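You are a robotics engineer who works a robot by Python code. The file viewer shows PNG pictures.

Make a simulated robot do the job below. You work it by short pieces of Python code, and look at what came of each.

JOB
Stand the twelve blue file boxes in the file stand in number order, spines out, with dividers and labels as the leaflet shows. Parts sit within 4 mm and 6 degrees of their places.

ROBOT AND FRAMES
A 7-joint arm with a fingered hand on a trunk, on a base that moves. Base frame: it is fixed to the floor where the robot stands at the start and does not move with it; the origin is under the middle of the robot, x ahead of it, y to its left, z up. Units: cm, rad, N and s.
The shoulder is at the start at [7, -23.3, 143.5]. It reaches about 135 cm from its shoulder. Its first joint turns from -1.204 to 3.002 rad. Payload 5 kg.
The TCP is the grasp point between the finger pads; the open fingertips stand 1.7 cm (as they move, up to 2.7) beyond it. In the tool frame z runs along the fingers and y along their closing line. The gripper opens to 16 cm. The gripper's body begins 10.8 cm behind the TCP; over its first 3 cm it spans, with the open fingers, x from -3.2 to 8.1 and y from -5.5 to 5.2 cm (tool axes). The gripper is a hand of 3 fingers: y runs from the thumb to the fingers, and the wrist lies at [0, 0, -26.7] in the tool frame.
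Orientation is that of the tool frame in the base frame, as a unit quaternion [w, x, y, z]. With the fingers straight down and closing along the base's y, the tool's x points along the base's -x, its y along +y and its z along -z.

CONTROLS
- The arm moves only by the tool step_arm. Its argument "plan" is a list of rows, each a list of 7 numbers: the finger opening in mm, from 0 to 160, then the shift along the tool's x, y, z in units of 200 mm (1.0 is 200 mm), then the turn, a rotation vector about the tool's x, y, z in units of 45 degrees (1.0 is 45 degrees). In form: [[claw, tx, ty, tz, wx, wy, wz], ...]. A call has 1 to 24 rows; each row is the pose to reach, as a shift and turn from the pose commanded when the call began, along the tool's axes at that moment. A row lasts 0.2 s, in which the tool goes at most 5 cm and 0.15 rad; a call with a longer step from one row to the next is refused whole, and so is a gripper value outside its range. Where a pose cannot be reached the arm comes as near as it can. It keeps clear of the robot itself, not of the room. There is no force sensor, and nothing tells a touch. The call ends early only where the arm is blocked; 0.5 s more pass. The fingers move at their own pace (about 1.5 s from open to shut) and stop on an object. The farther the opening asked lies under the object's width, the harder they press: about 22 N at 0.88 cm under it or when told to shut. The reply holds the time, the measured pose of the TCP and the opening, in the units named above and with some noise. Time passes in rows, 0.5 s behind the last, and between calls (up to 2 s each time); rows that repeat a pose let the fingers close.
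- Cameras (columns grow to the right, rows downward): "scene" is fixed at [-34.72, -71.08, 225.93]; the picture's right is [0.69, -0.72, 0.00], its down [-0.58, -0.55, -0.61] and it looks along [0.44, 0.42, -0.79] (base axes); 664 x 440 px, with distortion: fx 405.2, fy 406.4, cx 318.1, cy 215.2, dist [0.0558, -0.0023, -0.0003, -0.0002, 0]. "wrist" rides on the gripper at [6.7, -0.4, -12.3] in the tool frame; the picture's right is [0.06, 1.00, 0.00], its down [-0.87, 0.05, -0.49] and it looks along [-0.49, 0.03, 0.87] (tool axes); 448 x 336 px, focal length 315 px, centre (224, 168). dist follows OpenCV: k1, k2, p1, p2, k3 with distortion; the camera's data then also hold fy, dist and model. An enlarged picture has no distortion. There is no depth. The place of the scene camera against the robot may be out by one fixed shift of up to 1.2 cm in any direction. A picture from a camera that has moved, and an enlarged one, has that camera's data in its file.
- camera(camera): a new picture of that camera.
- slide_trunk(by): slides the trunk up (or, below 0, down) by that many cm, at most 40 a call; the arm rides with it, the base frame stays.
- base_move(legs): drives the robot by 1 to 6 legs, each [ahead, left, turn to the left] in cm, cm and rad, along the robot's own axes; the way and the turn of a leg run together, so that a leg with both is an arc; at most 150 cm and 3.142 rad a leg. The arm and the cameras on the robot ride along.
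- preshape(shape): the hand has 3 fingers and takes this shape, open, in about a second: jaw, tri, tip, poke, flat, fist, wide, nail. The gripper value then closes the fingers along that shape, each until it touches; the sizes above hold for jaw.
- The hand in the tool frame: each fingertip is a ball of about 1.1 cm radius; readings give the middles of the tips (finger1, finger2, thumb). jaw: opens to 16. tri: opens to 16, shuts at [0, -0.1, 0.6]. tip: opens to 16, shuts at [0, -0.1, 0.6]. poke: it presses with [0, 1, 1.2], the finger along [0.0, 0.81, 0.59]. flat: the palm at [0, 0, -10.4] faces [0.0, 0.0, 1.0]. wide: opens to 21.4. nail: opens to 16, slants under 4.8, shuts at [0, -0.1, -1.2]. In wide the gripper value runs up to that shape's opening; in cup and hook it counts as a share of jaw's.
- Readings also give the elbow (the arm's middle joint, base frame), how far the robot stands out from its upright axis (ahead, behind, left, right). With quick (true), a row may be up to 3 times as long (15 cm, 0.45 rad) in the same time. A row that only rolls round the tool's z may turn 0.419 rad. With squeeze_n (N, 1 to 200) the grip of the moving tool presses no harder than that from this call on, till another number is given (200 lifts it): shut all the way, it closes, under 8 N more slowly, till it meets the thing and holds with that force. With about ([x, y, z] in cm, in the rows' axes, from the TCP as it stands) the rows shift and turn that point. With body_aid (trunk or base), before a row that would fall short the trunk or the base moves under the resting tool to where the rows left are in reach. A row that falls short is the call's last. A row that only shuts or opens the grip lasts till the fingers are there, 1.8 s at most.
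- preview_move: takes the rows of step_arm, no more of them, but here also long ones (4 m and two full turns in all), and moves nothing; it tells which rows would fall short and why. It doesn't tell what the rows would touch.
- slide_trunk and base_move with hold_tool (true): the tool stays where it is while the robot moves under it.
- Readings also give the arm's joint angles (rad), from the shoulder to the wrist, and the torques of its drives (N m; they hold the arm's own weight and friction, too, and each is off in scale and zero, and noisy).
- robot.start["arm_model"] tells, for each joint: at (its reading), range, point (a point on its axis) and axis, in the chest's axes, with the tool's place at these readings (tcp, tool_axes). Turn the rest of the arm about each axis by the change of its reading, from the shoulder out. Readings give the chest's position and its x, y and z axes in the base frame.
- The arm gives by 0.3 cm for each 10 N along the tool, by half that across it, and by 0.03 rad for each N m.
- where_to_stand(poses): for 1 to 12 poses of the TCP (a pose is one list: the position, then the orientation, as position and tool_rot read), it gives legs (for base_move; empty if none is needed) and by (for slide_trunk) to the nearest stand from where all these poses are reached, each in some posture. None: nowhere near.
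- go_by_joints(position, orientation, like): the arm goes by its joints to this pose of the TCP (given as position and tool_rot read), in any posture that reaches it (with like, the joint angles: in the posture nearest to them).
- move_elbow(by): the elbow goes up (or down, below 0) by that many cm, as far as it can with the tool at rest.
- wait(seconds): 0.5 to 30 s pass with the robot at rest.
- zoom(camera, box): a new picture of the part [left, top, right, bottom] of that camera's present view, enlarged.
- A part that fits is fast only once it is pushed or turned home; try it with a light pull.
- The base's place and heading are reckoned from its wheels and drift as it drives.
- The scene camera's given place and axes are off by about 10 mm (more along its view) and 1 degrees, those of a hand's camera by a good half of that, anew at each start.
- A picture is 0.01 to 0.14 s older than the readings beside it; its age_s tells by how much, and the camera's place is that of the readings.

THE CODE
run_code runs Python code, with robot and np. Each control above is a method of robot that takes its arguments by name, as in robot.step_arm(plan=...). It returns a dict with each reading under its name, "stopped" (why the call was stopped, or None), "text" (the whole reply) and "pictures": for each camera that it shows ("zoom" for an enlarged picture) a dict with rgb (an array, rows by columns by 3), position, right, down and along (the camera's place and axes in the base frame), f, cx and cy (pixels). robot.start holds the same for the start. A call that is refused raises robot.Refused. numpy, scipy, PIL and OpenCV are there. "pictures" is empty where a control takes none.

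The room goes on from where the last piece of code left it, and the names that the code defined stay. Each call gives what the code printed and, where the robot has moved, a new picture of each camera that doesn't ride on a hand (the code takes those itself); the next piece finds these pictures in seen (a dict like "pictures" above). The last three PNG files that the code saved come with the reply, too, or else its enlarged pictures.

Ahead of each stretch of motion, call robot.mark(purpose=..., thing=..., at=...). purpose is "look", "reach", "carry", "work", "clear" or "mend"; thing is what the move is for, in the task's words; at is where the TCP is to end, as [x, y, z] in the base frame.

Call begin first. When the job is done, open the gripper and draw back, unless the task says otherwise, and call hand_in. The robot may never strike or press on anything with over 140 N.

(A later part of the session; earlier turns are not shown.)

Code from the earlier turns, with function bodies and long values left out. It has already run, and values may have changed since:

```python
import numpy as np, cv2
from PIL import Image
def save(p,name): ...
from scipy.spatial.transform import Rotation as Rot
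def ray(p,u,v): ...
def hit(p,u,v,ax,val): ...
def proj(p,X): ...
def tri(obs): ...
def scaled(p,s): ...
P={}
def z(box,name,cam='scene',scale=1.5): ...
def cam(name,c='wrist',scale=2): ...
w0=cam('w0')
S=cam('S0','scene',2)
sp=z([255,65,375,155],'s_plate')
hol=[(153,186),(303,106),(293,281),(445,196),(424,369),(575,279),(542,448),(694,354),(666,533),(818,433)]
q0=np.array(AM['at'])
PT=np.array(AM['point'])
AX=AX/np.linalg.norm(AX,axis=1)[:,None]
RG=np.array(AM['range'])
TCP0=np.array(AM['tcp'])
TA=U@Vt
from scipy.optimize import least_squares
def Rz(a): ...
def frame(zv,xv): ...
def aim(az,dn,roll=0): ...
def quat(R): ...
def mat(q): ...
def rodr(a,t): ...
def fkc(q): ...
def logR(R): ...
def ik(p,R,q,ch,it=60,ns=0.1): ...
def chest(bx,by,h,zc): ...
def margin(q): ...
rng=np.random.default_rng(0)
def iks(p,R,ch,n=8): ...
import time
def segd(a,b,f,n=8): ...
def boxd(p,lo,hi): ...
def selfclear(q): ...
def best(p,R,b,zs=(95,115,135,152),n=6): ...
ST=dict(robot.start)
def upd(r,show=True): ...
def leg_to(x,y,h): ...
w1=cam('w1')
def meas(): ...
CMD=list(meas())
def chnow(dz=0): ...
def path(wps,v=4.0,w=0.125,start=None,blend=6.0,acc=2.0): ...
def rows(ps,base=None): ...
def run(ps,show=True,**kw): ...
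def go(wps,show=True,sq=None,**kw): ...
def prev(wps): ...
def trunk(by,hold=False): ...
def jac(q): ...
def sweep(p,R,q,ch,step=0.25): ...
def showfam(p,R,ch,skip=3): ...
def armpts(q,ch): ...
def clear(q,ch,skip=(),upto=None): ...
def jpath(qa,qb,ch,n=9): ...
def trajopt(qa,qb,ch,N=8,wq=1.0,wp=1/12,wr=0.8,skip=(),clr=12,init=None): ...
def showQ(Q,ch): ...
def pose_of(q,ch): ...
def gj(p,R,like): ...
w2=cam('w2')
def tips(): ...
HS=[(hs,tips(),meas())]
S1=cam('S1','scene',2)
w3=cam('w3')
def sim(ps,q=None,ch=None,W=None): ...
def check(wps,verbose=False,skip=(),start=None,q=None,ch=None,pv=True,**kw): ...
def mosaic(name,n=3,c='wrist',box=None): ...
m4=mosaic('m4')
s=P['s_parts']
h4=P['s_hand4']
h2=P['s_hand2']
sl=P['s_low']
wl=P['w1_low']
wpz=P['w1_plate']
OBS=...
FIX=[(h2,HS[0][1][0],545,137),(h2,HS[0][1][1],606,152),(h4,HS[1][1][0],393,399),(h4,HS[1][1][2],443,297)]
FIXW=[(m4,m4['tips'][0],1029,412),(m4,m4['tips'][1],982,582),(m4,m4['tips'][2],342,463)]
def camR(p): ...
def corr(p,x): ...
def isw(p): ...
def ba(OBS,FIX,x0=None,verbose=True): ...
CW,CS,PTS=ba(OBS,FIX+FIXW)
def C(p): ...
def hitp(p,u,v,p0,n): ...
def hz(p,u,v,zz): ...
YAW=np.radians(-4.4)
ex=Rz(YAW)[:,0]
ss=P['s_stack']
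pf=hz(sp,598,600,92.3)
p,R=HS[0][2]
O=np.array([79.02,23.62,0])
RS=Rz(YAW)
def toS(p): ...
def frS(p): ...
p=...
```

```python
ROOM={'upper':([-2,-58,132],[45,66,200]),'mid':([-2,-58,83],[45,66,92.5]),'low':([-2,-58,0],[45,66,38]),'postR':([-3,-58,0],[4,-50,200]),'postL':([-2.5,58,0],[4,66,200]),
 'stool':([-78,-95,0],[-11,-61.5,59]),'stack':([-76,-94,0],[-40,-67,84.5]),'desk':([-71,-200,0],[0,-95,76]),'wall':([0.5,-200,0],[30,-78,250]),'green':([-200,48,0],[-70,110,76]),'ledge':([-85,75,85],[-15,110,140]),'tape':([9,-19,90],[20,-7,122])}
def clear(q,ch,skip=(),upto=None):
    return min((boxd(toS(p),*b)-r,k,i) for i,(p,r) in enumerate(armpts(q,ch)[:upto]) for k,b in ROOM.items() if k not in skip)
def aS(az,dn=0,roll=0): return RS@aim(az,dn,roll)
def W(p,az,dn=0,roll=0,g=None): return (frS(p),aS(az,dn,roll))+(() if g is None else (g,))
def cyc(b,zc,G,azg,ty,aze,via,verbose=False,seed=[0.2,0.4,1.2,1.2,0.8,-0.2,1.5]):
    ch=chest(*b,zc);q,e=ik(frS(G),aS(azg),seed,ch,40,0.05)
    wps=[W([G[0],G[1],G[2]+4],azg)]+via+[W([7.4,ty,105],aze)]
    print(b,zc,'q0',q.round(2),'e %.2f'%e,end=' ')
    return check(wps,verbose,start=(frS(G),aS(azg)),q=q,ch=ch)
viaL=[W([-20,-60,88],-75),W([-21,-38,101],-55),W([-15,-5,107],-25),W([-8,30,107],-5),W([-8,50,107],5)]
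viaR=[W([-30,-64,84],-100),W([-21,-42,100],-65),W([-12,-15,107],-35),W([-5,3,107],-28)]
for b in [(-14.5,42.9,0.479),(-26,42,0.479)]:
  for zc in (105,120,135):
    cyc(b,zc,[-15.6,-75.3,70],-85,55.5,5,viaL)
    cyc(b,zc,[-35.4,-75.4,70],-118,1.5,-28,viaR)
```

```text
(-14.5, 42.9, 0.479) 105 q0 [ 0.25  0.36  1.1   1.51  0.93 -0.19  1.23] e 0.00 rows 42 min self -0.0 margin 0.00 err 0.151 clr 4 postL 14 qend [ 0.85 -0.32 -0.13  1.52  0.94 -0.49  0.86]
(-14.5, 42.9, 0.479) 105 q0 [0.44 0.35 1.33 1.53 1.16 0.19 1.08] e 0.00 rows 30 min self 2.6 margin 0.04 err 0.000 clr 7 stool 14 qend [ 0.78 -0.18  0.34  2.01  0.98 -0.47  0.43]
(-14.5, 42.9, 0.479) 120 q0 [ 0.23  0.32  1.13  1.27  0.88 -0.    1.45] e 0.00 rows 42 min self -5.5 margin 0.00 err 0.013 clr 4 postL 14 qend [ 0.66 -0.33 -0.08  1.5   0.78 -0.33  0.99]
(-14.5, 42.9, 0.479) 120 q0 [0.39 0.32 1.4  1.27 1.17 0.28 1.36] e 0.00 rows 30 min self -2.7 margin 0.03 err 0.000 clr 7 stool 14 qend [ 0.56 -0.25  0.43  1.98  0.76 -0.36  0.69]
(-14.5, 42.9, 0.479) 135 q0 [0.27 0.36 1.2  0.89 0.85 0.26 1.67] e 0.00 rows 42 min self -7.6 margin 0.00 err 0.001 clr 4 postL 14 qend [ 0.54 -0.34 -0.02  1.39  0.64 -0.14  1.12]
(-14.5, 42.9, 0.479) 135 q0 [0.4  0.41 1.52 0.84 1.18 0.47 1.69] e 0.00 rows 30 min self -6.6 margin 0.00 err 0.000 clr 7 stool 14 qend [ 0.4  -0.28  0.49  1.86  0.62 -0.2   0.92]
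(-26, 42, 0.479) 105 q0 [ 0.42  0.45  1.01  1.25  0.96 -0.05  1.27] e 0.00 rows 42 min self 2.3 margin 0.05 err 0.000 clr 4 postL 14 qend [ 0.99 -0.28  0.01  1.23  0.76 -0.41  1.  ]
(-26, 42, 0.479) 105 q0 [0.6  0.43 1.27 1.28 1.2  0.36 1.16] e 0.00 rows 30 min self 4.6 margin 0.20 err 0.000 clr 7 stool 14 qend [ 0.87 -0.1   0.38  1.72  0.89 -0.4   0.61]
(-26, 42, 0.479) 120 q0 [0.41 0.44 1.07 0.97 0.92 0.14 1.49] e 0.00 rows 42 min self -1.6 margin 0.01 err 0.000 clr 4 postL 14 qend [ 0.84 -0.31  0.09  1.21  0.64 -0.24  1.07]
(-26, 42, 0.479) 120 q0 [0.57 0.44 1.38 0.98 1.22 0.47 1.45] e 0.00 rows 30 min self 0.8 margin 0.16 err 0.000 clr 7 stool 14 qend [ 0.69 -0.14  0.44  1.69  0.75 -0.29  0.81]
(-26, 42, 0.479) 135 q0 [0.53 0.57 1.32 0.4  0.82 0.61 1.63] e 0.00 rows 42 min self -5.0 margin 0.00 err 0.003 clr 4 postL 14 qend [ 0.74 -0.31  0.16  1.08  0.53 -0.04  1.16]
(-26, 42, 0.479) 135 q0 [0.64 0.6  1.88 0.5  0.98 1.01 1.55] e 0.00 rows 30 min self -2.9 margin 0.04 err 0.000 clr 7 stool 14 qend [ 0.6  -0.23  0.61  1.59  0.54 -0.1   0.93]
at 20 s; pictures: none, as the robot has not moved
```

```python
def chS(x,y,hd,zc):
    b=frS([x,y,0]);return chest(b[0],b[1],np.radians(hd)+YAW,zc)
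def score(ch,start,wps,seeds,back=False):
    bestv=None
    for seed in seeds:
        q,e=ik(start[0],start[1],seed,ch,30,0.05)
        if e>0.01:continue
        ps=path(wps,start=start,v=8,w=0.25,acc=0);S_=sim(ps,q,ch);Qs=[q]+[x for x,_ in S_]
        v=(min(selfclear(x) for x in Qs),min(margin(x) for x in Qs),max(e for _,e in S_),q,Qs[-1])
        if bestv is None or min(v[0]/30,v[1])>min(bestv[0]/30,bestv[1]):bestv=v
    return bestv
SE=[[0.2,0.4,1.2,1.2,0.8,-0.2,1.5],[-0.2,0.7,0.7,1.2,0.8,-0.8,2.0]]
viaL=[W([-15.6,-75.3,74],-85),W([-20,-60,88],-70),W([-21,-38,101],-42),W([-15,-5,107],-10),W([-8,30,107],5),W([-8,50,107],5),W([7.4,55.5,105],5)]
viaR=[W([-35.4,-75.4,74],-118),W([-28,-62,86],-90),W([-21,-42,100],-55),W([-12,-15,107],-28),W([-5,7,107],-28),W([7.4,1.5,105],-28)]
t=time.time()
for x,y,hd in [(-94.7,12,32),(-94.7,12,55),(-105,10,45),(-105,10,60),(-105,10,75),(-112,8,60),(-100,10,90)]:
  for zc in (100,115,130):
    ch=chS(x,y,hd,zc);o=[score(ch,W([-15.6,-75.3,70],-85),viaL,SE),score(ch,W([-35.4,-75.4,70],-118),viaR,SE)]
    print(x,y,hd,zc,[('sc %.1f m %.2f e %.2f'%v[:3],v[3].round(1).tolist()) if v else None for v in o])
print(time.time()-t)
```

```text
-94.7 12 32 100 [('sc 1.5 m 0.00 e 0.30', [0.3, 0.4, 1.1, 1.6, 1.0, -0.2, 1.2]), ('sc 4.1 m 0.00 e 0.02', [0.4, 0.4, 1.3, 1.6, 1.2, 0.1, 1.0])]
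-94.7 12 32 115 [('sc 2.6 m 0.00 e 0.25', [-0.1, 0.6, 0.6, 1.3, 1.3, -0.5, 1.7]), ('sc 0.6 m 0.02 e 0.00', [0.2, 0.4, 1.2, 1.3, 1.4, 0.1, 1.4])]
-94.7 12 32 130 [('sc 1.9 m 0.03 e 0.00', [-0.0, 0.6, 0.5, 0.9, 1.3, -0.4, 2.1]), ('sc 0.2 m 0.00 e 0.00', [0.2, 0.4, 1.1, 0.9, 1.5, 0.0, 1.8])]
-94.7 12 55 100 [('sc 13.3 m 0.00 e 1.57', [-0.1, 0.5, 1.6, 1.5, 0.9, -0.4, 1.3]), ('sc 9.7 m 0.00 e 0.18', [0.0, 0.5, 1.8, 1.5, 1.2, -0.0, 1.1])]
-94.7 12 55 115 [('sc 5.6 m 0.00 e 0.47', [-0.5, 0.5, 1.1, 1.2, 1.2, -0.6, 1.9]), ('sc 3.9 m 0.00 e 0.16', [0.0, 0.5, 1.8, 1.3, 1.2, 0.0, 1.4])]
-94.7 12 55 130 [('sc 4.9 m 0.00 e 0.11', [-0.4, 0.5, 1.0, 0.9, 1.2, -0.5, 2.2]), ('sc -1.2 m 0.06 e 0.00', [-0.0, 0.5, 1.8, 0.9, 1.3, 0.2, 1.7])]
-105 10 45 100 [('sc 4.9 m 0.00 e 0.00', [0.2, 0.6, 1.3, 1.4, 1.0, -0.2, 1.2]), ('sc 9.3 m 0.16 e 0.00', [0.4, 0.6, 1.5, 1.4, 1.3, 0.2, 1.1])]
-105 10 45 115 [('sc 1.6 m 0.04 e 0.00', [0.2, 0.5, 1.3, 1.1, 0.9, -0.0, 1.5]), ('sc 4.7 m 0.17 e 0.00', [0.3, 0.5, 1.5, 1.1, 1.3, 0.3, 1.4])]
-105 10 45 130 [('sc 8.3 m 0.05 e 0.00', [-0.0, 0.7, 0.7, 0.6, 1.2, -0.4, 2.2]), ('sc 1.5 m 0.17 e 0.00', [0.3, 0.6, 1.7, 0.6, 1.3, 0.5, 1.8])]
-105 10 60 100 [('sc 6.1 m 0.00 e 0.01', [-0.1, 0.6, 1.6, 1.3, 1.0, -0.3, 1.3]), ('sc 14.3 m 0.00 e 0.00', [0.0, 0.7, 1.8, 1.3, 1.3, 0.1, 1.2])]
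-105 10 60 115 [('sc 4.1 m 0.01 e 0.00', [-0.1, 0.6, 1.6, 1.1, 0.9, -0.1, 1.6]), ('sc 8.7 m 0.14 e 0.00', [0.0, 0.6, 1.8, 1.0, 1.3, 0.1, 1.5])]
-105 10 60 130 [('sc 10.7 m 0.13 e 0.00', [-0.3, 0.7, 1.0, 0.5, 1.1, -0.4, 2.4]), ('sc 5.5 m 0.15 e 0.00', [-0.1, 0.8, 2.0, 0.4, 1.3, 0.4, 1.9])]
-105 10 75 100 [('sc 13.1 m 0.00 e 0.01', [-0.4, 0.6, 1.9, 1.2, 0.9, -0.3, 1.5]), ('sc 15.3 m 0.00 e 0.00', [-0.4, 0.7, 2.2, 1.1, 1.3, -0.0, 1.3])]
-105 10 75 115 [('sc 6.5 m 0.02 e 0.00', [-0.4, 0.5, 1.9, 0.9, 0.9, -0.2, 1.7]), ('sc 10.1 m 0.12 e 0.00', [-0.4, 0.6, 2.1, 0.8, 1.4, -0.0, 1.6])]
-105 10 75 130 [('sc 6.0 m 0.13 e 0.00', [-0.6, 0.7, 1.0, 0.2, 0.9, -0.6, 2.8]), ('sc 15.7 m 0.00 e 1.63', [-0.6, 0.6, 0.9, 0.2, 1.0, -1.3, 2.8])]
-112 8 60 100 [('sc 11.3 m 0.00 e 0.00', [-0.1, 0.7, 1.6, 1.1, 1.0, -0.2, 1.4]), ('sc 15.3 m 0.09 e 0.00', [0.1, 0.8, 1.8, 1.1, 1.3, 0.2, 1.2])]
-112 8 60 115 [('sc 8.6 m 0.15 e 0.00', [-0.0, 0.7, 1.6, 0.9, 1.0, -0.0, 1.6]), ('sc 10.6 m 0.13 e 0.00', [0.1, 0.8, 1.8, 0.8, 1.3, 0.3, 1.5])]
-112 8 60 130 [('sc 3.1 m 0.25 e 0.00', [0.1, 0.9, 2.0, 0.3, 0.7, 0.6, 1.6]), ('sc 16.1 m 0.00 e 1.46', [-0.3, 0.8, 0.3, 0.2, 1.0, -1.4, 2.8])]
-100 10 90 100 [('sc 6.5 m 0.00 e 0.91', [-0.7, 0.3, 2.1, 1.1, 0.9, -0.5, 1.7]), ('sc 10.2 m 0.00 e 0.04', [-0.7, 0.4, 2.3, 1.0, 1.4, -0.3, 1.4])]
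-100 10 90 115 [('sc -0.5 m 0.00 e 0.09', [-0.7, 0.3, 2.1, 0.8, 0.9, -0.3, 1.9]), ('sc 4.4 m 0.10 e 0.00', [-0.7, 0.4, 2.3, 0.6, 1.4, -0.3, 1.8])]
-100 10 90 130 [None, None]
10.466532230377197
at 20 s; pictures: none, as the robot has not moved
```

```python
import shutil,os;print(shutil.which('gcc'),os.cpu_count())
def brod(v):
    t=np.linalg.norm(v,axis=-1)[...,None,None]+1e-12;K=np.zeros(v.shape[:-1]+(3,3))
    K[...,0,1]=-v[...,2];K[...,0,2]=v[...,1];K[...,1,0]=v[...,2];K[...,1,2]=-v[...,0];K[...,2,0]=-v[...,1];K[...,2,1]=v[...,0]
    K=K/t;return np.eye(3)+np.sin(t)*K+(1-np.cos(t))*(K@K)
def blog(R):
    v=np.stack([R[...,2,1]-R[...,1,2],R[...,0,2]-R[...,2,0],R[...,1,0]-R[...,0,1]],-1)/2;s=np.linalg.norm(v,axis=-1,keepdims=True)+1e-12
    return v/s*np.arctan2(s,((np.trace(R,axis1=-2,axis2=-1)-1)/2)[...,None])
KK=[np.array([[0,-a[2],a[1]],[a[2],0,-a[0]],[-a[1],a[0],0]]) for a in AX];KK2=[k@k for k in KK]
def bfk(q):
    B=len(q);R=np.broadcast_to(np.eye(3),(B,3,3));t=np.zeros((B,3));pts=[];axs=[];d=q-q0;s=np.sin(d);c=1-np.cos(d)
    for i in range(7):
        p=R@PT[i]+t;pts.append(p);axs.append(R@AX[i])
        R=R@(np.eye(3)+s[:,i,None,None]*KK[i]+c[:,i,None,None]*KK2[i]);t=p-R@PT[i]
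    return R@TCP0+t,R@TA,np.stack(pts,1),np.stack(axs,1)
def bbox(p,lo,hi):
    d=np.maximum(np.array(lo)-p,p-np.array(hi));return np.linalg.norm(np.maximum(d,0),axis=-1)+np.minimum(d.max(-1),0)
HANDS=[([0,0,-19],5.0),([0,0,-13],6),([6.7,0,-14],2.5),([0,3.5,-5],3.5),([0,-3.5,-5],3.5),([0,0,0],2.5)]
def bself(a,pts):
    L=[(pts[:,1]+(pts[:,3]-pts[:,1])*t,6.5) for t in (0.4,0.55,0.7,1)]+[(pts[:,3]+(pts[:,4]-pts[:,3])*t,6) for t in (0.3,0.6,1)]+[(pts[:,5],7),(a,7)]
    X=np.stack([l[0] for l in L],1);r=np.array([l[1] for l in L])
    return (np.minimum(np.minimum(bbox(X,[-24,-13,-28],[14,15,10]),bbox(X,[-12,-9,-140],[10,11,0])),1e3)-r).min(1)
def bsim(Pw,Rw,q,ch,steps,free,held=(),skip=(),mg=0.2,sc=8,cl=5):
    # Pw (B,n,3), Rw (B,n,3,3) in base frame; free[i]: hand clearance counted on segment i
    B,n=Pw.shape[:2];Pc=(Pw-ch[0])@ch[1];Rc=ch[1].T@Rw;q=np.broadcast_to(q,(B,7)).copy();cost=np.zeros(B);info=np.tile([9.,99,99,0],(B,1))
    HP=np.array([h[0] for h in list(HANDS)+list(held)],float);HR=np.array([h[1] for h in list(HANDS)+list(held)])
    MS=RS.T@ch[1];tS=RS.T@(ch[0]-O);boxes=[b for k,b in ROOM.items() if k not in skip];LO=np.array([b[0] for b in boxes]);HI=np.array([b[1] for b in boxes])
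    a,R,pts,axs=bfk(q)
    for i in range(n-1):
        dv=blog(Rc[:,i+1]@Rc[:,i].transpose(0,2,1));dp=Pc[:,i+1]-Pc[:,i]
        cost+=0.05*np.sqrt((np.linalg.norm(dp,axis=1)/4)**2+(np.linalg.norm(dv,axis=1)/0.125)**2)
        for k in range(1,steps[i]+1):
            u=k/steps[i];pt=Pc[:,i]+u*dp;Rt=brod(u*dv)@Rc[:,i];qa=q
            for it in range(2):
                e=np.concatenate([(pt-a)/30,blog(Rt@R.transpose(0,2,1))],1)
                Jt=np.concatenate([np.cross(axs,a[:,None]-pts)/30,axs],2)
                dq=(Jt@np.linalg.solve(Jt.transpose(0,2,1)@Jt+1e-3*np.eye(6),e[...,None]))[...,0]
                q=q+np.clip(dq,-.6,.6);a,R,pts,axs=bfk(q)
            er=np.linalg.norm(pt-a,axis=1);m=np.minimum(q-RG[:,0],RG[:,1]-q);m[:,3]=np.minimum(m[:,3],q[:,3]-0.25);s=bself(a,pts)
            X=np.stack([pts[:,3],(pts[:,3]+pts[:,4])/2,pts[:,4],pts[:,5]],1);rr=np.array([7,6,6,5.5])
            if free[i]:X=np.concatenate([X,a[:,None]+(R@HP.T).transpose(0,2,1)],1);rr=np.r_[rr,HR]
            c=(bbox((X@MS.T+tS)[:,:,None],LO,HI).min(2)-rr).min(1)
            cost+=0.15*np.linalg.norm(q-qa,axis=1)+20*(np.maximum(mg-m,0)**2).sum(1)+0.03*np.maximum(sc-s,0)**2+0.05*np.maximum(cl-c,0)**2+np.maximum(er-0.5,0)
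            info=np.stack([np.minimum(info[:,0],m.min(1)),np.minimum(info[:,1],s),np.minimum(info[:,2],c),np.maximum(info[:,3],er)],1)
    return cost,info,q
def plan(pre,via,post,start=None,q=None,ch=None,held=(),skip=(),B=160,iters=22,sig=(6,0.2),qgoal=None,wg=0.5,quiet=False,**kw):
    """pre, post: fixed waypoints; via: first guesses that get optimised (pre[-1]..post[0] is free air)"""
    start=start or tuple(CMD);q=np.array(ST['joint angles'] if q is None else q,float);ch=ch or chnow()
    allw=[start]+pre+via+post;P0=np.array([w[0] for w in allw],float);R0=np.array([w[1] for w in allw]);i0=1+len(pre);k=len(via)
    steps=[int(np.clip(np.ceil(max(np.linalg.norm(P0[i+1]-P0[i])/9,np.linalg.norm(logR(R0[i+1]@R0[i].T))/0.22)),1,8))+(1 if i0-1<=i<i0+k else 0) for i in range(len(allw)-1)]
    free=[i0-1<=i<i0+k for i in range(len(allw)-1)];mu=np.zeros((k,6));sd=np.tile([sig[0]]*3+[sig[1]]*3,(k,1));bestx=(1e9,)
    for it in range(iters if k else 1):
        X=mu+sd*rng.standard_normal((B,k,6));X[0]=mu
        if it:X[1]=bestx[1]
        Pw=np.tile(P0,(B,1,1));Rw=np.tile(R0,(B,1,1,1));Pw[:,i0:i0+k]+=X[...,:3];Rw[:,i0:i0+k]=brod(X[...,3:])@Rw[:,i0:i0+k]
        c,info,qe=bsim(Pw,Rw,q,ch,steps,free,held,skip,**kw)
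        if qgoal is not None:c=c+wg*((qe-qgoal)**2).sum(1)
        o=np.argsort(c)[:B//8]
        if c[o[0]]<=bestx[0]:bestx=(c[o[0]],X[o[0]],info[o[0]],qe[o[0]],Pw[o[0]],Rw[o[0]])
        sd=0.6*sd+0.4*np.sqrt(((X[o]-mu)**2).mean(0));mu=X[o].mean(0)
    c,x,info,qe,Pw,Rw=bestx
    if not quiet:print('cost %.1f margin %.2f self %.1f clr %.1f err %.1f'%(c,*info),'qend',qe.round(2))
    return pre+[(Pw[i0+j],Rw[i0+j])+tuple(via[j][2:]) for j in range(k)]+post,qe,c
DIVH=[([-11.5,0,0.5],1),([-11.5,0,15.5],1),([3,0,15.5],1),([-4,0,15.5],1)]
t=time.time()
for x,y,hd,zc in [(-94.7,12,32,120),(-107,9,50,120)]:
    ch=chS(x,y,hd,zc);print(x,y,hd,zc)
    st=W([-15.6,-75.3,70],-85);q,e=ik(*st,SE[0],ch,30,0.05)
    plan([W([-15.6,-75.3,74],-85),W([-16,-71,78],-85)],viaL[2:5],[W([0,55,111],5),W([7.4,55.5,107],5)],start=st,q=q,ch=ch,held=DIVH)
    st=W([-35.4,-75.4,70],-118);q,e=ik(*st,SE[0],ch,30,0.05)
    plan([W([-35.4,-75.4,74],-118),W([-30,-70,78],-112)],viaR[2:4],[W([0,4,111],-28),W([7.4,1.5,107],-28)],start=st,q=q,ch=ch,held=DIVH)
print(time.time()-t)
```

```text
None 2
-94.7 12 32 120
cost 5.3 margin 0.16 self 6.3 clr -0.7 err 0.3 qend [ 0.8   0.05 -0.62  1.46  1.13 -0.69  1.32]
cost 3.7 margin 0.14 self 4.6 clr 2.6 err 0.3 qend [ 0.49  0.11  0.07  1.96  1.18 -0.52  0.8 ]
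-107 9 50 120
cost 4.4 margin 0.21 self 7.0 clr -0.7 err 0.0 qend [ 0.76  0.08  0.07  1.4   0.78 -0.46  1.18]
cost 2.4 margin 0.16 self 7.6 clr 2.7 err 0.0 qend [ 0.55  0.21  0.56  1.81  0.91 -0.47  0.87]
16.189860820770264
at 20 s; pictures: none, as the robot has not moved
```

```python
pl=z([225,0,315,130],'s_left')
def draw(p,segs,name,col=(255,0,0),crop=None,sc=1):
    im=np.ascontiguousarray(p['rgb']).copy()
    if sc!=1: im=cv2.resize(im,None,fx=sc,fy=sc,interpolation=cv2.INTER_CUBIC)
    for sg in segs:
        uv=(proj(C(p),sg)+0.5)*sc-0.5
        if len(uv)==1: cv2.circle(im,tuple((uv[0]*16).astype(int)),48,col,1,cv2.LINE_AA,4)
        else: cv2.polylines(im,[(uv*16).astype(np.int32)],False,col,1,cv2.LINE_AA,4)
    if crop: im=im[int(crop[1]*sc):int(crop[3]*sc),int(crop[0]*sc):int(crop[2]*sc)]
    Image.fromarray(im).save(name+'.png')
draw(pl,[[frS([0,0,92.3]),frS([0,57,92.3]),frS([27.3,57,92.3])],[frS([-2,60,70]),frS([-2,60,140])],[frS([-2,0,90.8]),frS([-2,60,90.8])]],'a')
```

```text
at 20 s; pictures: s_left.png, a.png
```

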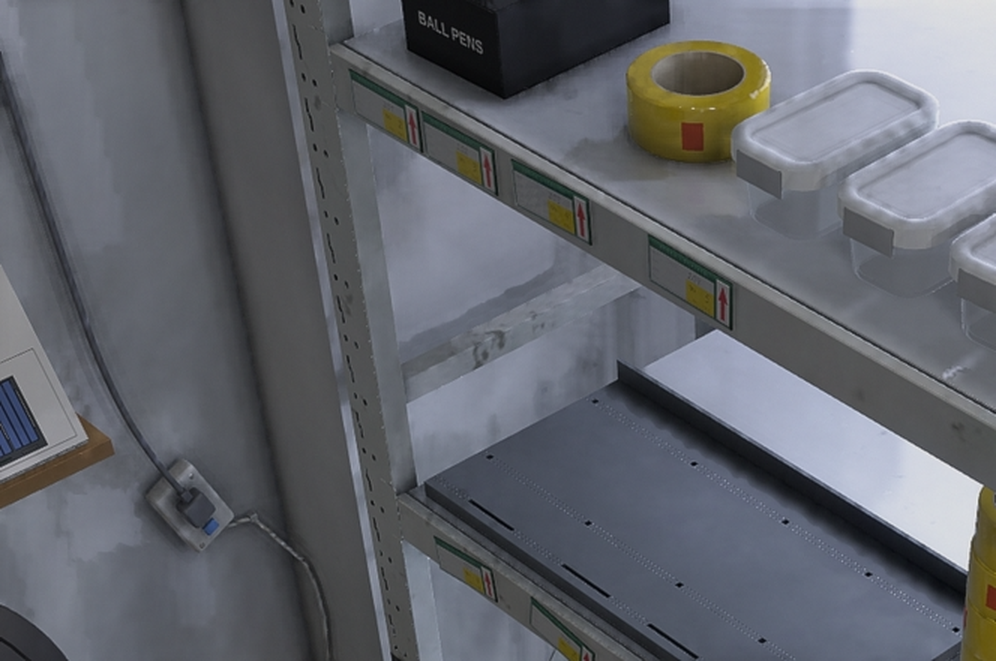

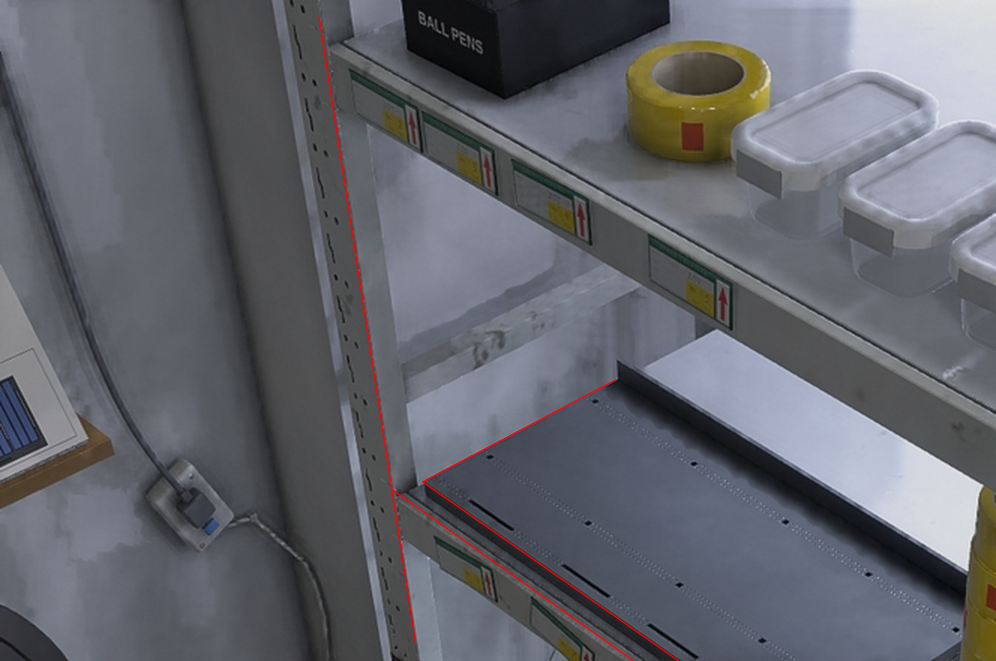

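```python
ROOM['postL']=([-2.3,59.5,0],[2,66,200])
BOXH=[([sx*14.5,0,zz],2) for sx in (-1,0,1) for zz in (-3,7,17)]
t=time.time()
for x,y,hd,zc in [(-107,9,50,120),(-107,9,50,140),(-114,8,45,120),(-113,8,60,120)]:
    ch=chS(x,y,hd,zc);print(x,y,hd,zc)
    for zb,ty in [(82,50),(58,4)]:
        st=W([-57.5,-66,zb],-90,0,-90);o=iks(*st,ch,8);o=sorted(o,key=lambda v:-min(v[0],selfclear(v[1])/30))
        if not o: print('none');continue
        q=o[0][1];print('  q0',q.round(1),'m %.2f sc %.1f'%(margin(q),selfclear(q)),end=' ')
        plan([W([-57.5,-63,zb+8],-90,0,-90)],[W([-40,-50,100],-60,0,-60),W([-28,-20,108],-30,0,-25),W([-22,ty/2-5,110],-5)],[W([-17,ty,110],0),W([2,ty,109],0)],start=st,q=q,ch=ch,held=BOXH,iters=16,B=120,cl=2)
print(time.time()-t)
```

```text
-107 9 50 120
  q0 [ 0.5  0.1  2.2  2.1  0.2 -0.2 -0.5] m 0.41 sc 7.7 cost 9.3 margin -0.02 self 5.6 clr 0.1 err 0.7 qend [ 0.71  0.2  -0.15  1.56  1.08 -0.6   1.14]
  q0 [-0.4 -0.1  1.2  1.6  1.2 -0.2  0.3] m 0.25 sc 3.0 cost 7.6 margin 0.03 self 2.1 clr -1.4 err 0.1 qend [-0.17  0.86  0.43  2.08  0.52 -1.    2.02]
-107 9 50 140
  q0 [ 0.4  0.1  2.3  1.8  0.1  0.1 -0.4] m 0.30 sc 5.9 cost 14.8 margin 0.08 self 5.6 clr -2.9 err 2.0 qend [ 0.55  0.31 -0.33  1.39  1.09 -0.52  1.54]
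  q0 [-0.2  0.   1.3  1.   1.1  0.1  0.6] m 0.36 sc 5.6 cost 6.1 margin 0.17 self 3.1 clr 0.3 err 0.1 qend [-0.17  0.54  0.39  1.92  0.54 -0.62  1.87]
-114 8 45 120
  q0 [-0.1  0.   1.3  2.   1.1 -0.3 -0.3] m 0.37 sc 5.3 cost 3.7 margin 0.17 self 6.3 clr 1.0 err 0.1 qend [ 0.83  0.17 -0.2   1.32  0.95 -0.56  1.3 ]
  q0 [ 0.5  0.   2.1  1.6  0.2  0.2 -0.4] m 0.45 sc 5.7 cost 5.7 margin 0.19 self 5.2 clr -0.7 err 0.4 qend [ 1.93 -0.05  2.24  1.89 -0.47 -0.97 -0.29]
-113 8 60 120
  q0 [-0.2  0.   1.6  2.   1.1 -0.4 -0.2] m 0.40 sc 4.6 cost 3.4 margin 0.19 self 5.8 clr 1.0 err 0.2 qend [ 0.68  0.28  0.15  1.53  0.92 -0.56  1.14]
  q0 [ 0.2  0.1  2.1  1.6  0.5  0.1 -0.1] m 0.46 sc 5.7 cost 4.8 margin 0.12 self 4.9 clr -0.7 err 0.2 qend [ 0.97  0.09  1.44  1.98 -0.27 -0.91  0.82]
30.999502182006836
at 20 s; pictures: none, as the robot has not moved
```

```python
b=frS([-112,8,0]);L=leg_to(b[0],b[1],np.radians(48)+YAW);print(b,L)
for zc in (143,130,116):
    q,e=ik(*meas(),ST['joint angles'],chS(-112,8,48,zc),30,0);print(zc,q.round(2),e,selfclear(q))
robot.mark(purpose='reach',thing='first divider',at=[52.6,-49.9,71])
r=upd(robot.base_move(legs=[L],hold_tool=True));print(ST['robot x, y, heading'])
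r=upd(robot.slide_trunk(by=-27.0,hold_tool=True));print(ST['chest position'])
CMD[:]=meas()
m5=mosaic('m5')
```

```text
[-32.04  40.19   0.  ] [-15.883630565865007, 7.961473233728833, 0.28296355386952776]
143 [-0.04  0.38  1.04  1.11  0.93 -0.6   1.85] 1.6004581459265893e-05 12.571349119077802
130 [-0.07  0.4   1.04  1.37  1.1  -0.77  1.59] 2.28686912757538e-05 13.021878249278664
116 [-0.08  0.5   1.03  1.54  1.36 -0.92  1.26] 1.5117640666453133e-06 14.986627733501379
t 24.6 pos [51.05, -36.34, 70.93] open 7.91 elbow [5.02, 11.08, 92.47] q [-0.04  0.38  1.04  1.12  0.94 -0.6   1.84] stop None
[-32.03, 40.2, 0.753]
t 29.0 pos [51.28, -36.44, 71.0] open 7.91 elbow [7.88, 5.13, 69.01] q [-0.08  0.5   1.03  1.55  1.35 -0.91  1.25] stop None
[-31.39, 39.8, 116.78]
at 29 s; pictures: scene, m5.png
```

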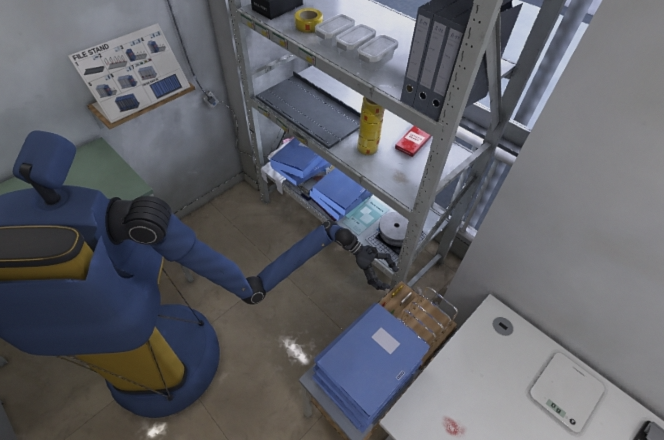

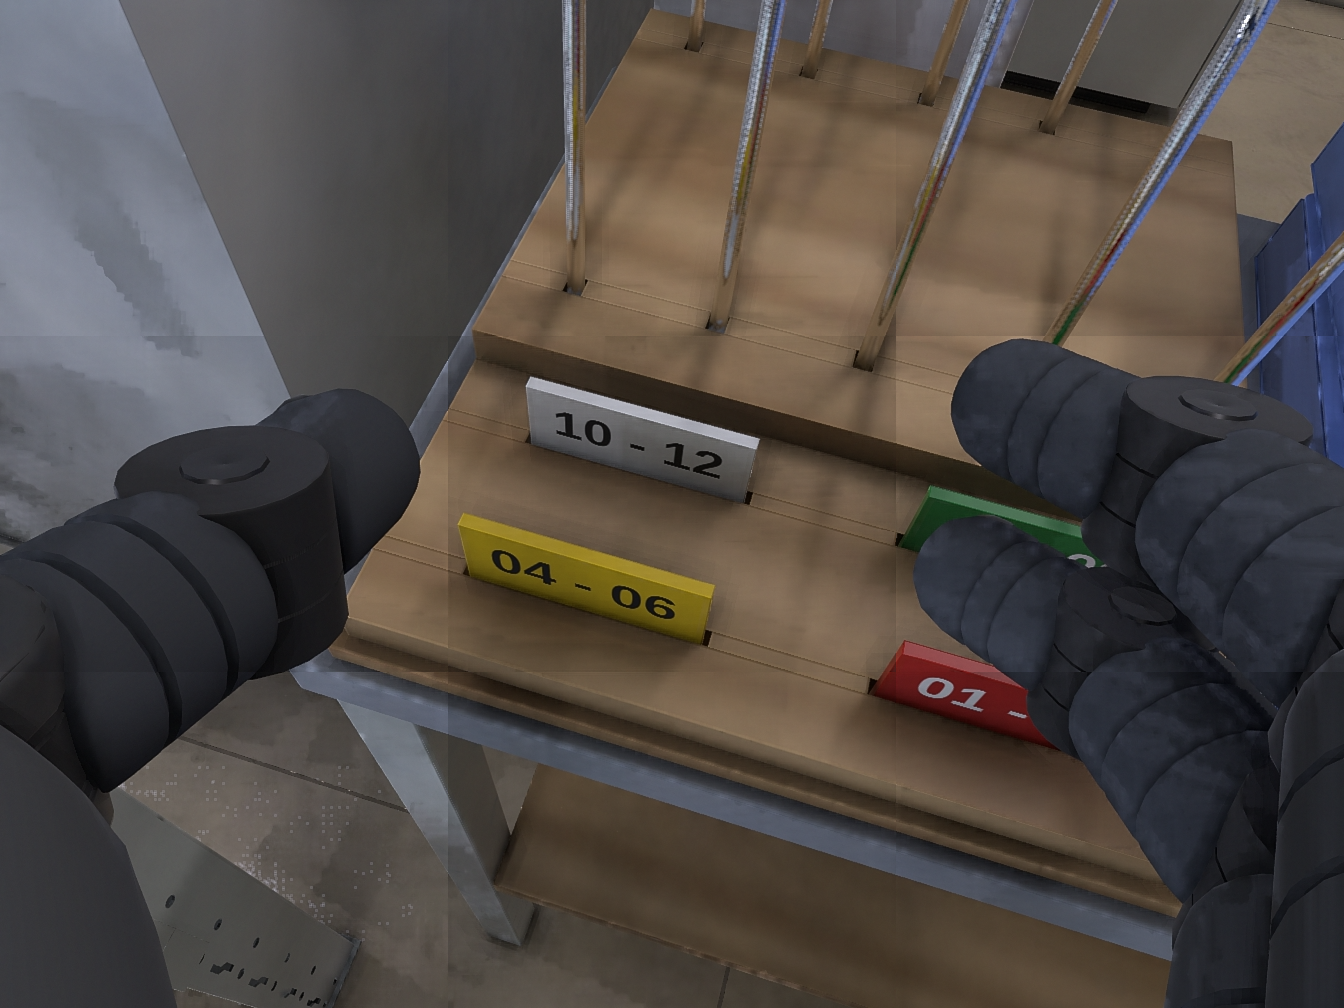

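```python
def track(pa,pb,u,v,r=14,s=20,guess=None):
    ga=cv2.cvtColor(pa['rgb'],cv2.COLOR_RGB2GRAY).astype(np.float32);gb=cv2.cvtColor(pb['rgb'],cv2.COLOR_RGB2GRAY).astype(np.float32)
    g=guess if guess is not None else (u,v)
    T=cv2.getRectSubPix(ga,(2*r+1,2*r+1),(float(u),float(v)));I=cv2.getRectSubPix(gb,(2*(r+s)+1,2*(r+s)+1),(float(g[0]),float(g[1])))
    m=cv2.matchTemplate(I,T,cv2.TM_CCOEFF_NORMED);j,i=np.unravel_index(m.argmax(),m.shape);dx=dy=0
    if 0<i<2*s and 0<j<2*s:
        dx=0.5*(m[j,i-1]-m[j,i+1])/(m[j,i-1]-2*m[j,i]+m[j,i+1]);dy=0.5*(m[j-1,i]-m[j+1,i])/(m[j-1,i]-2*m[j,i]+m[j+1,i])
    return g[0]+i-s+dx,g[1]+j-s+dy,m.max()
pairs=[]
for n,ob in OBS.items():
    for p,u,v in ob:
        if p is m4 and v>15:
            a,b,c=track(m4,m5,u,v);o,d=ray(C(m4),u,v);X=o+d*((PTS[n]-o)@d);pairs.append((X,a,b))
def res(x): return np.concatenate([proj(C(m5),Rz(x[2])@(X-[52,-50,0])+[52+x[0],-50+x[1],x[3]])[0]-[a,b] for X,a,b in pairs])
o=least_squares(res,np.zeros(4));print(o.x[:2],np.degrees(o.x[2]),o.x[3],np.abs(o.fun).max())
xx=o.x;Tn=lambda X:Rz(xx[2])@(np.array(X)-[52,-50,0])+[52+xx[0],-50+xx[1],0]
PT0=dict(PTS);PTS={k:Tn(v) for k,v in PTS.items()}
O=Tn(O);YAW+=xx[2];RS=Rz(YAW);ex,ey=RS[:,0],RS[:,1];print(O,np.degrees(YAW))
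SCN=(Rz(xx[2]),Tn([0,0,0]))   # old reckoned frame -> new, for the scene camera
def C(p):
    q=corr(p,CW if isw(p) else CS)
    if not isw(p) or p.get('old'):
        Rr,tt=SCN;q['position']=Rr@q['position']+tt
        for k in('right','down','along'):q[k]=Rr@q[k]
    return q
for k in ('w1','w2','w3','w4','w1_low','w1_plate','m4'):P[k]['old']=True
for k in ('D1n','D2n','D3n','D1f','D2f','D3f'):print(k,toS(PTS[k]))
```

```text
[-0.62 -0.54] -0.5555546228949021 -0.032910767918408475 0.8704470932648292
[79.11 22.82  0.  ] -4.955554622894902
D1n [-15.64 -75.86  59.48]
D2n [-20.66 -75.87  59.55]
D3n [-25.67 -75.84  59.65]
D1f [-15.65 -91.01  59.55]
D2f [-20.69 -90.98  59.57]
D3f [-25.73 -90.98  59.59]
at 29 s; pictures: none, as the robot has not moved
```

```python
def mv(wps,verbose=False,sq=None,force=False,skip=(),**kw):
    ps,qe,ok=check(wps,verbose,skip=skip,**kw)
    if not ok and not force: print('NOT RUN');return False
    return run(ps,**({'squeeze_n':sq} if sq else {}))
mv([W([-20.7,-69.5,70],-90,0,0,22)])
m6=mosaic('m6')
```

```text
rows 7 min self 15.1 margin 0.09 err 0.000 clr 10 stool 14 qend [-0.01  0.64  0.88  0.97  1.38 -0.38  1.73]
every row is in reach
t 30.8 pos [ 52.43 -44.69  69.96] err [-0.05 -0.06 -0.04] [-0.12 -0.11  0.03] open 2.52 elbow [16.32, 8.05, 71.43] q [ 0.1   0.56  1.07  1.05  1.26 -0.17  1.6 ]
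at 31 s; pictures: scene, m6.png
```

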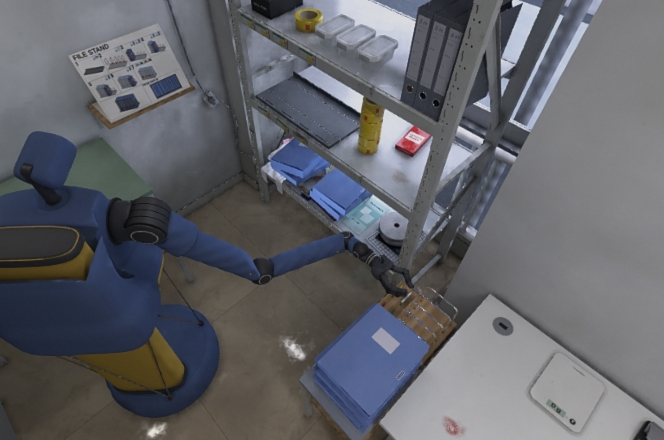

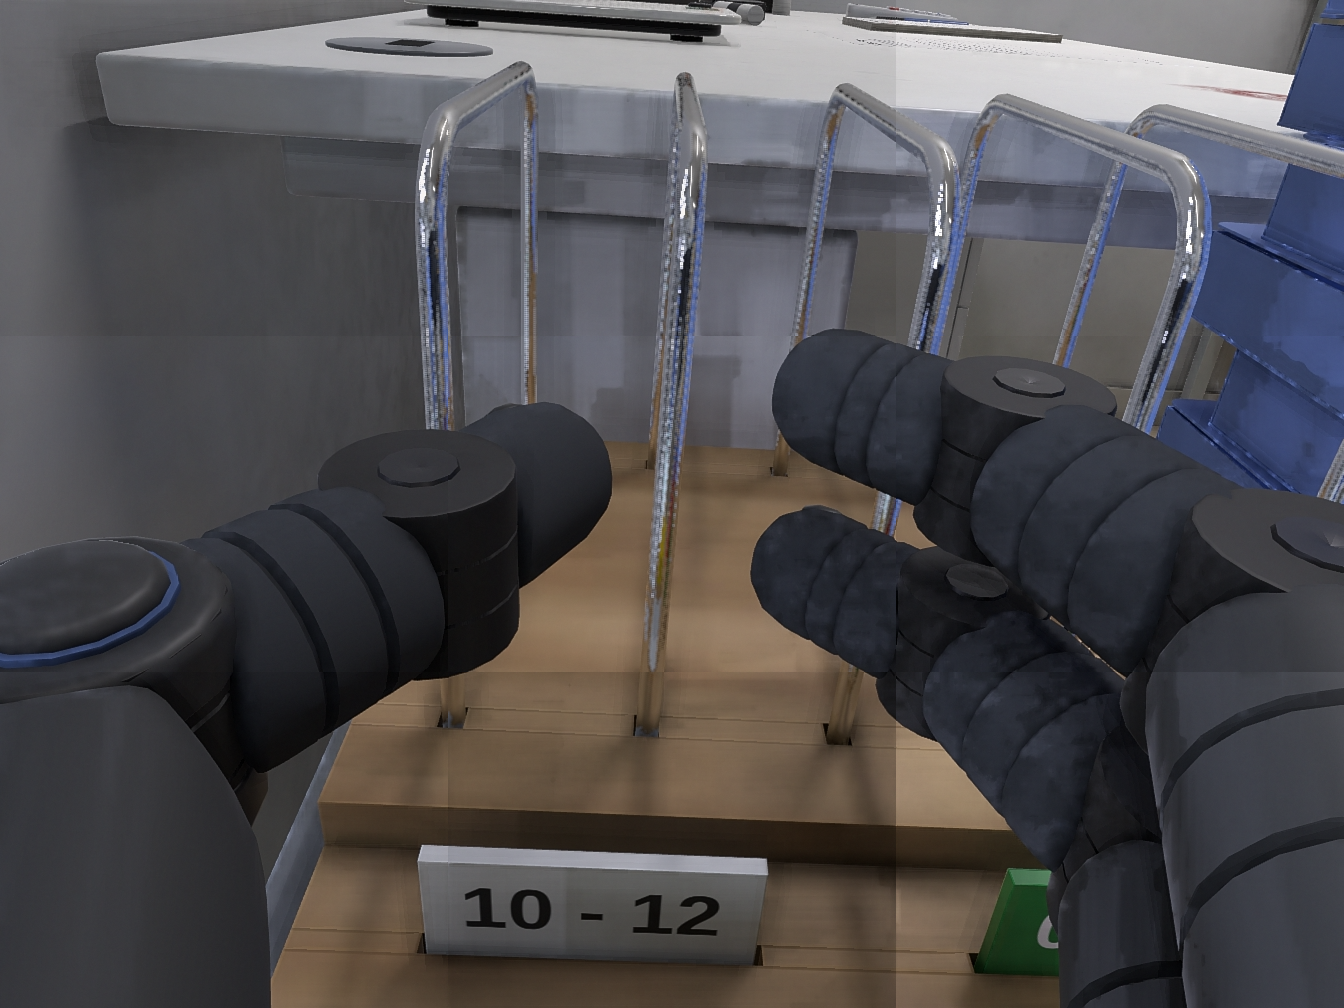

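```python
def crops(items,name,r=30,sc=5,ncol=4):
    tiles=[]
    for p,u,v in items:
        u0,v0=int(round(u)),int(round(v));im=cv2.getRectSubPix(np.ascontiguousarray(p['rgb']),(2*r+1,2*r+1),(u0,v0));im=cv2.resize(im,None,fx=sc,fy=sc,interpolation=cv2.INTER_CUBIC)
        c=(int((u-u0+r+0.5)*sc),int((v-v0+r+0.5)*sc))
        for d in((1,0),(-1,0),(0,1),(0,-1)):cv2.line(im,(c[0]+4*d[0],c[1]+4*d[1]),(c[0]+10*d[0],c[1]+10*d[1]),(255,0,0),1)
        cv2.putText(im,'%.0f,%.0f'%(u,v),(3,14),0,0.45,(255,255,0),1);tiles.append(im)
    while len(tiles)%ncol:tiles.append(np.zeros_like(tiles[0]))
    Image.fromarray(np.vstack([np.hstack(tiles[i:i+ncol]) for i in range(0,len(tiles),ncol)])).save(name+'.png')
it=[(m6,453,717.5),(m6,647,725.5),(m6,837.5,733.5),(m6,779,471),(m5,576,289),(m5,718,323),(m5,864,361),(m5,927,99),(m6,418,858),(m6,767,872),(m6,321,801),(m6,652,465),(m5,526,387),(m5,758,448),(m5,474,332),(m5,809,73)]
crops(it,'a',r=25)
for k in ('D1n','D2n','D3n','D3f','hNL'):print(k,proj(C(m6),PTS[k]))
```

```text
D1n [[454.23 720.51]]
D2n [[647.83 726.34]]
D3n [[838.89 732.51]]
D3f [[779.79 470.53]]
hNL [[324.49 801.73]]
at 31 s; pictures: a.png
```

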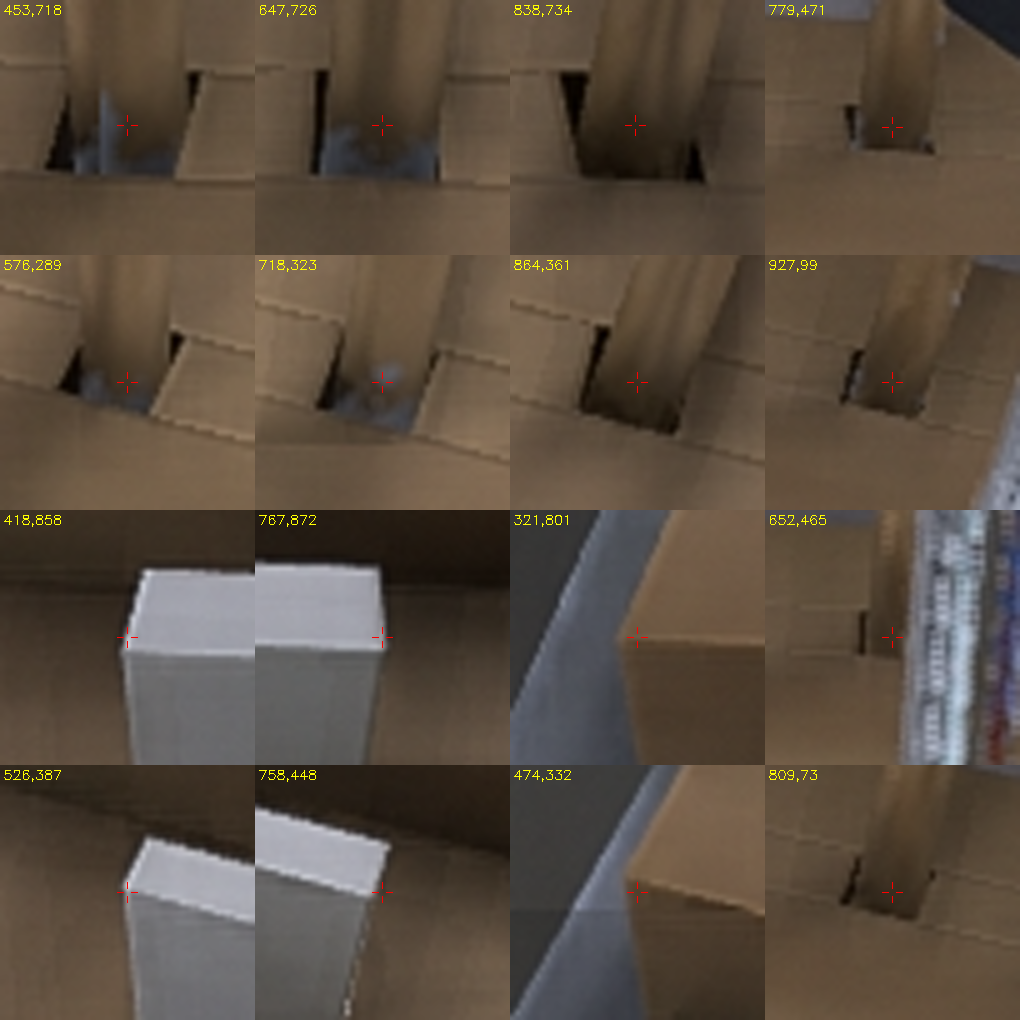

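```python
def divmodel(n,f,ztop,zfoot,rad=1.5):
    n=np.array(n,float)[:2];f=np.array(f,float)[:2];L=np.linalg.norm(f-n);d=(f-n)/L;pts=[(0,zfoot)]
    pts+=[(rad-rad*np.cos(a),ztop-rad+rad*np.sin(a)) for a in np.linspace(0,np.pi/2,6)]+[(L-rad+rad*np.sin(a),ztop-rad+rad*np.cos(a)) for a in np.linspace(0,np.pi/2,6)]+[(L,zfoot)]
    return np.array([np.r_[n+d*a,b] for a,b in pts])
DV=[(frS([-15.64-5.01*i,-75.86,0]),frS([-15.66-5.01*i,-90.92,0])) for i in range(5)]
draw(m6,[divmodel(n,f,73.8,59.55,2.0) for n,f in DV],'a',crop=(380,30,1344,520),sc=1.4)
```

```text
at 31 s; pictures: a.png
```

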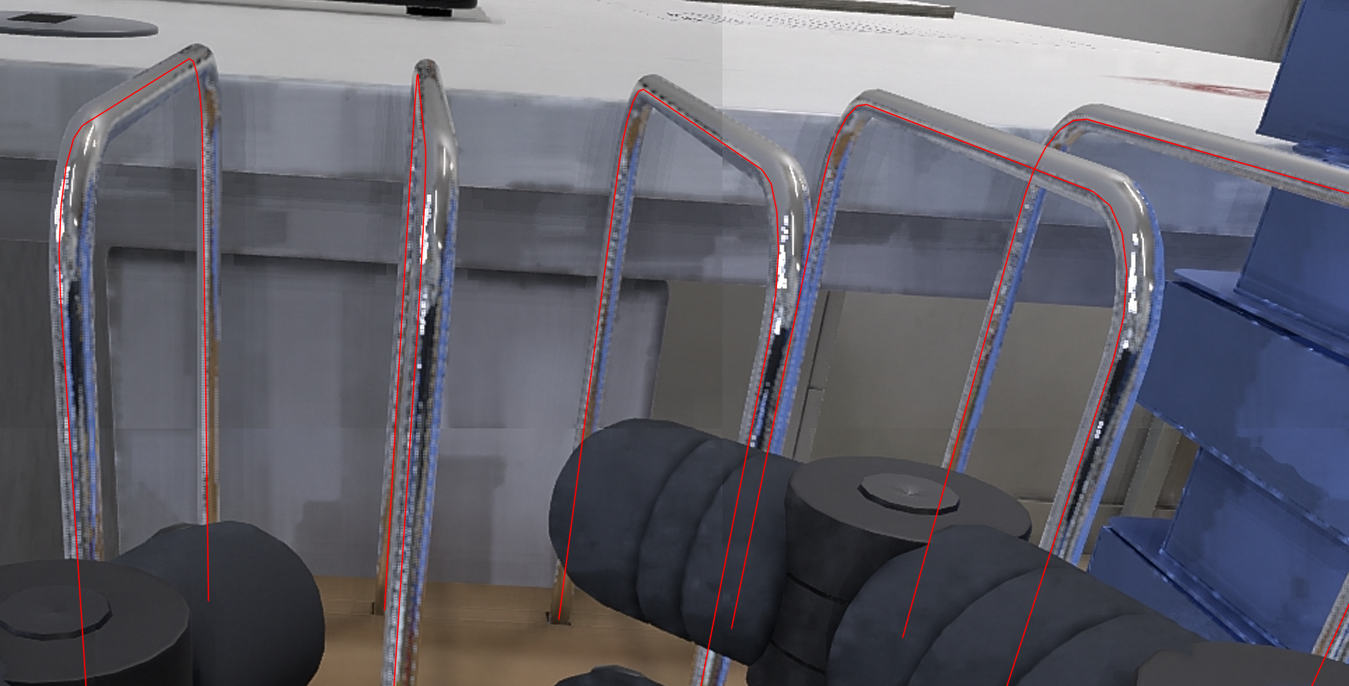

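```python
HOB=[(m6,0,0,452.1,716.9),(m6,1,0,646.0,725.5),(m6,2,0,837.2,734),(m6,2,1,778.6,471.2),(m5,0,0,575.0,285.1),(m5,1,0,717.4,322.3),(m5,2,0,863.8,360.1),(m5,2,1,925.7,99.2),(m5,1,1,808.2,71.7)]
FOB=[[(m6,417.3,860.7),(m5,525.3,385.5)],[(m6,767.7,874.1),(m5,755.1,448.7)],[(m6,421.3,844.5),(m5,530.3,376.1)],[(m6,766.3,858.1),(m5,759.5,438.9)],[(m6,317.5,800.9),(m5,472.1,329.1)]]
# points on the legs' middles (picture, divider, near/far, u, v)
LOB=[(m6,0,0,433,260),(m6,1,0,687,260),(m6,2,0,936,290),(m6,3,0,1180,300),(m6,0,1,531,150),(m6,2,1,824,170),(m6,3,1,976,170),(m5,0,0,573,5),(m5,1,0,771,5),(m5,2,0,1000,5)]
def hpos(h,i,j): return np.array(h[:3])+Rz(h[3])@np.array([-h[4]*i,-h[5]*j,0])
def res(x):
    cw=x[:6];h=x[6:12];F=x[12:].reshape(-1,3);r=[]
    for p,i,j,u,v in HOB:r+=list(proj(corr(p,cw),hpos(h,i,j))[0]-[u,v])
    for X,ob in zip(F,FOB):
        for p,u,v in ob:r+=list(proj(corr(p,cw),X)[0]-[u,v])
    for p,i,j,u,v in LOB:
        a,b=proj(corr(p,cw),[hpos(h,i,j),hpos(h,i,j)+[0,0,10]]);d=(b-a)/np.linalg.norm(b-a);r.append(0.4*(d[0]*(v-a[1])-d[1]*(u-a[0])))
    for p,Xi,u,v in FIXW:r+=list((proj(corr(p,cw),Xi)[0]-[u,v])/6)
    r+=list((F[:4,2]-F[:4,2].mean())/0.03)+list(cw/np.array([.35,.35,.5,.007,.007,.007]))+[(h[4]-5)/0.01,(h[5]-15)/0.05]
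    return np.array(r)
x0=np.r_[CW,PTS['D1n'],YAW,5,15,np.concatenate([tri([(C(p),u,v) for p,u,v in ob])[0] for ob in FOB])]
o=least_squares(res,x0,x_scale='jac');x=o.x;print(o.fun.round(1));print(x[:3],np.degrees(x[3:6]),x[6:9],np.degrees(x[9]),x[10:12]);print(np.array([toS(v) for v in x[12:].reshape(-1,3)]))
sd=np.sqrt(np.diag(np.linalg.inv(o.jac.T@o.jac)));print(sd[:3],np.degrees(sd[3:6]),sd[6:9]);print(toS(x[6:9]))
```

```text
[ 0.6 -1.5  1.  -0.3  0.7  0.8 -0.7 -0.7  0.3 -0.8  0.3  0.6  0.4  2.4  1.2  1.1  1.  -0.1  0.1  0.1 -0.1 -0.2 -0.3  0.1  0.4  0.1  0.4  0.3 -0.4 -0.6  0.2
  0.2 -0.2 -0.4  0.4  0.5 -0.4 -0.7  1.8  1.1  1.2  0.3  2.1  1.   2.8  0.7 -0.2  0.4  0.2  0.1 -0.1 -1.1  0.2 -0.4 -0.   0.1 -0.  -0.  -1.  -0.4 -0.4 -0.5
  1.4 -1.2 -0.  -0.7]
[-0.36 -0.12 -0.22] [-0.22  0.56 -0.5 ] [ 56.93 -51.15  59.64] -4.821145163873434 [ 5.   14.96]
[[-16.16 -69.98  60.96]
 [-23.16 -70.05  60.97]
 [-16.15 -70.38  60.96]
 [-23.18 -70.44  60.96]
 [-13.22 -72.62  59.59]]
[0.06 0.06 0.06] [0.15 0.11 0.09] [0.06 0.07 0.07]
[-15.7  -75.6   59.64]
at 31 s; pictures: none, as the robot has not moved
```

```python
CW=x[:6].copy();HH=x[6:12].copy()
def gposD(i,psi,zz=70.0):
    n=hpos(HH,i,0);R=Rz(HH[3])@aim(-90+psi,0);return np.r_[n[:2],zz]-R@np.array([0,-0.05,0.55]),R
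p,R=gposD(1,0);print(toS(p))
mv([(p,R)],v=2.5)
m7=mosaic('m7');print(ST['fingertips'])
p,R=meas();print('leg in tool',R.T@(hpos(HH,1,0)-p))
```

```text
[-20.75 -75.07  70.  ]
rows 5 min self 16.6 margin 0.22 err 0.000 clr 7 stool 14 qend [ 0.08  0.64  1.12  0.92  1.19 -0.16  1.67]
every row is in reach
t 32.4 pos [ 51.88 -50.02  70.02] err [-0.07  0.16  0.02] [-0.06 -0.05 -0.17] open 2.16 elbow [16.78, 5.61, 73.15] q [ 0.08  0.62  1.13  0.96  1.19 -0.16  1.65]
[[1.51, 2.31, 0.58], [-1.48, 2.22, 0.57], [0.02, -2.29, 0.49]]
leg in tool [-10.38  -0.12   0.69]
at 32 s; pictures: scene, m7.png
```

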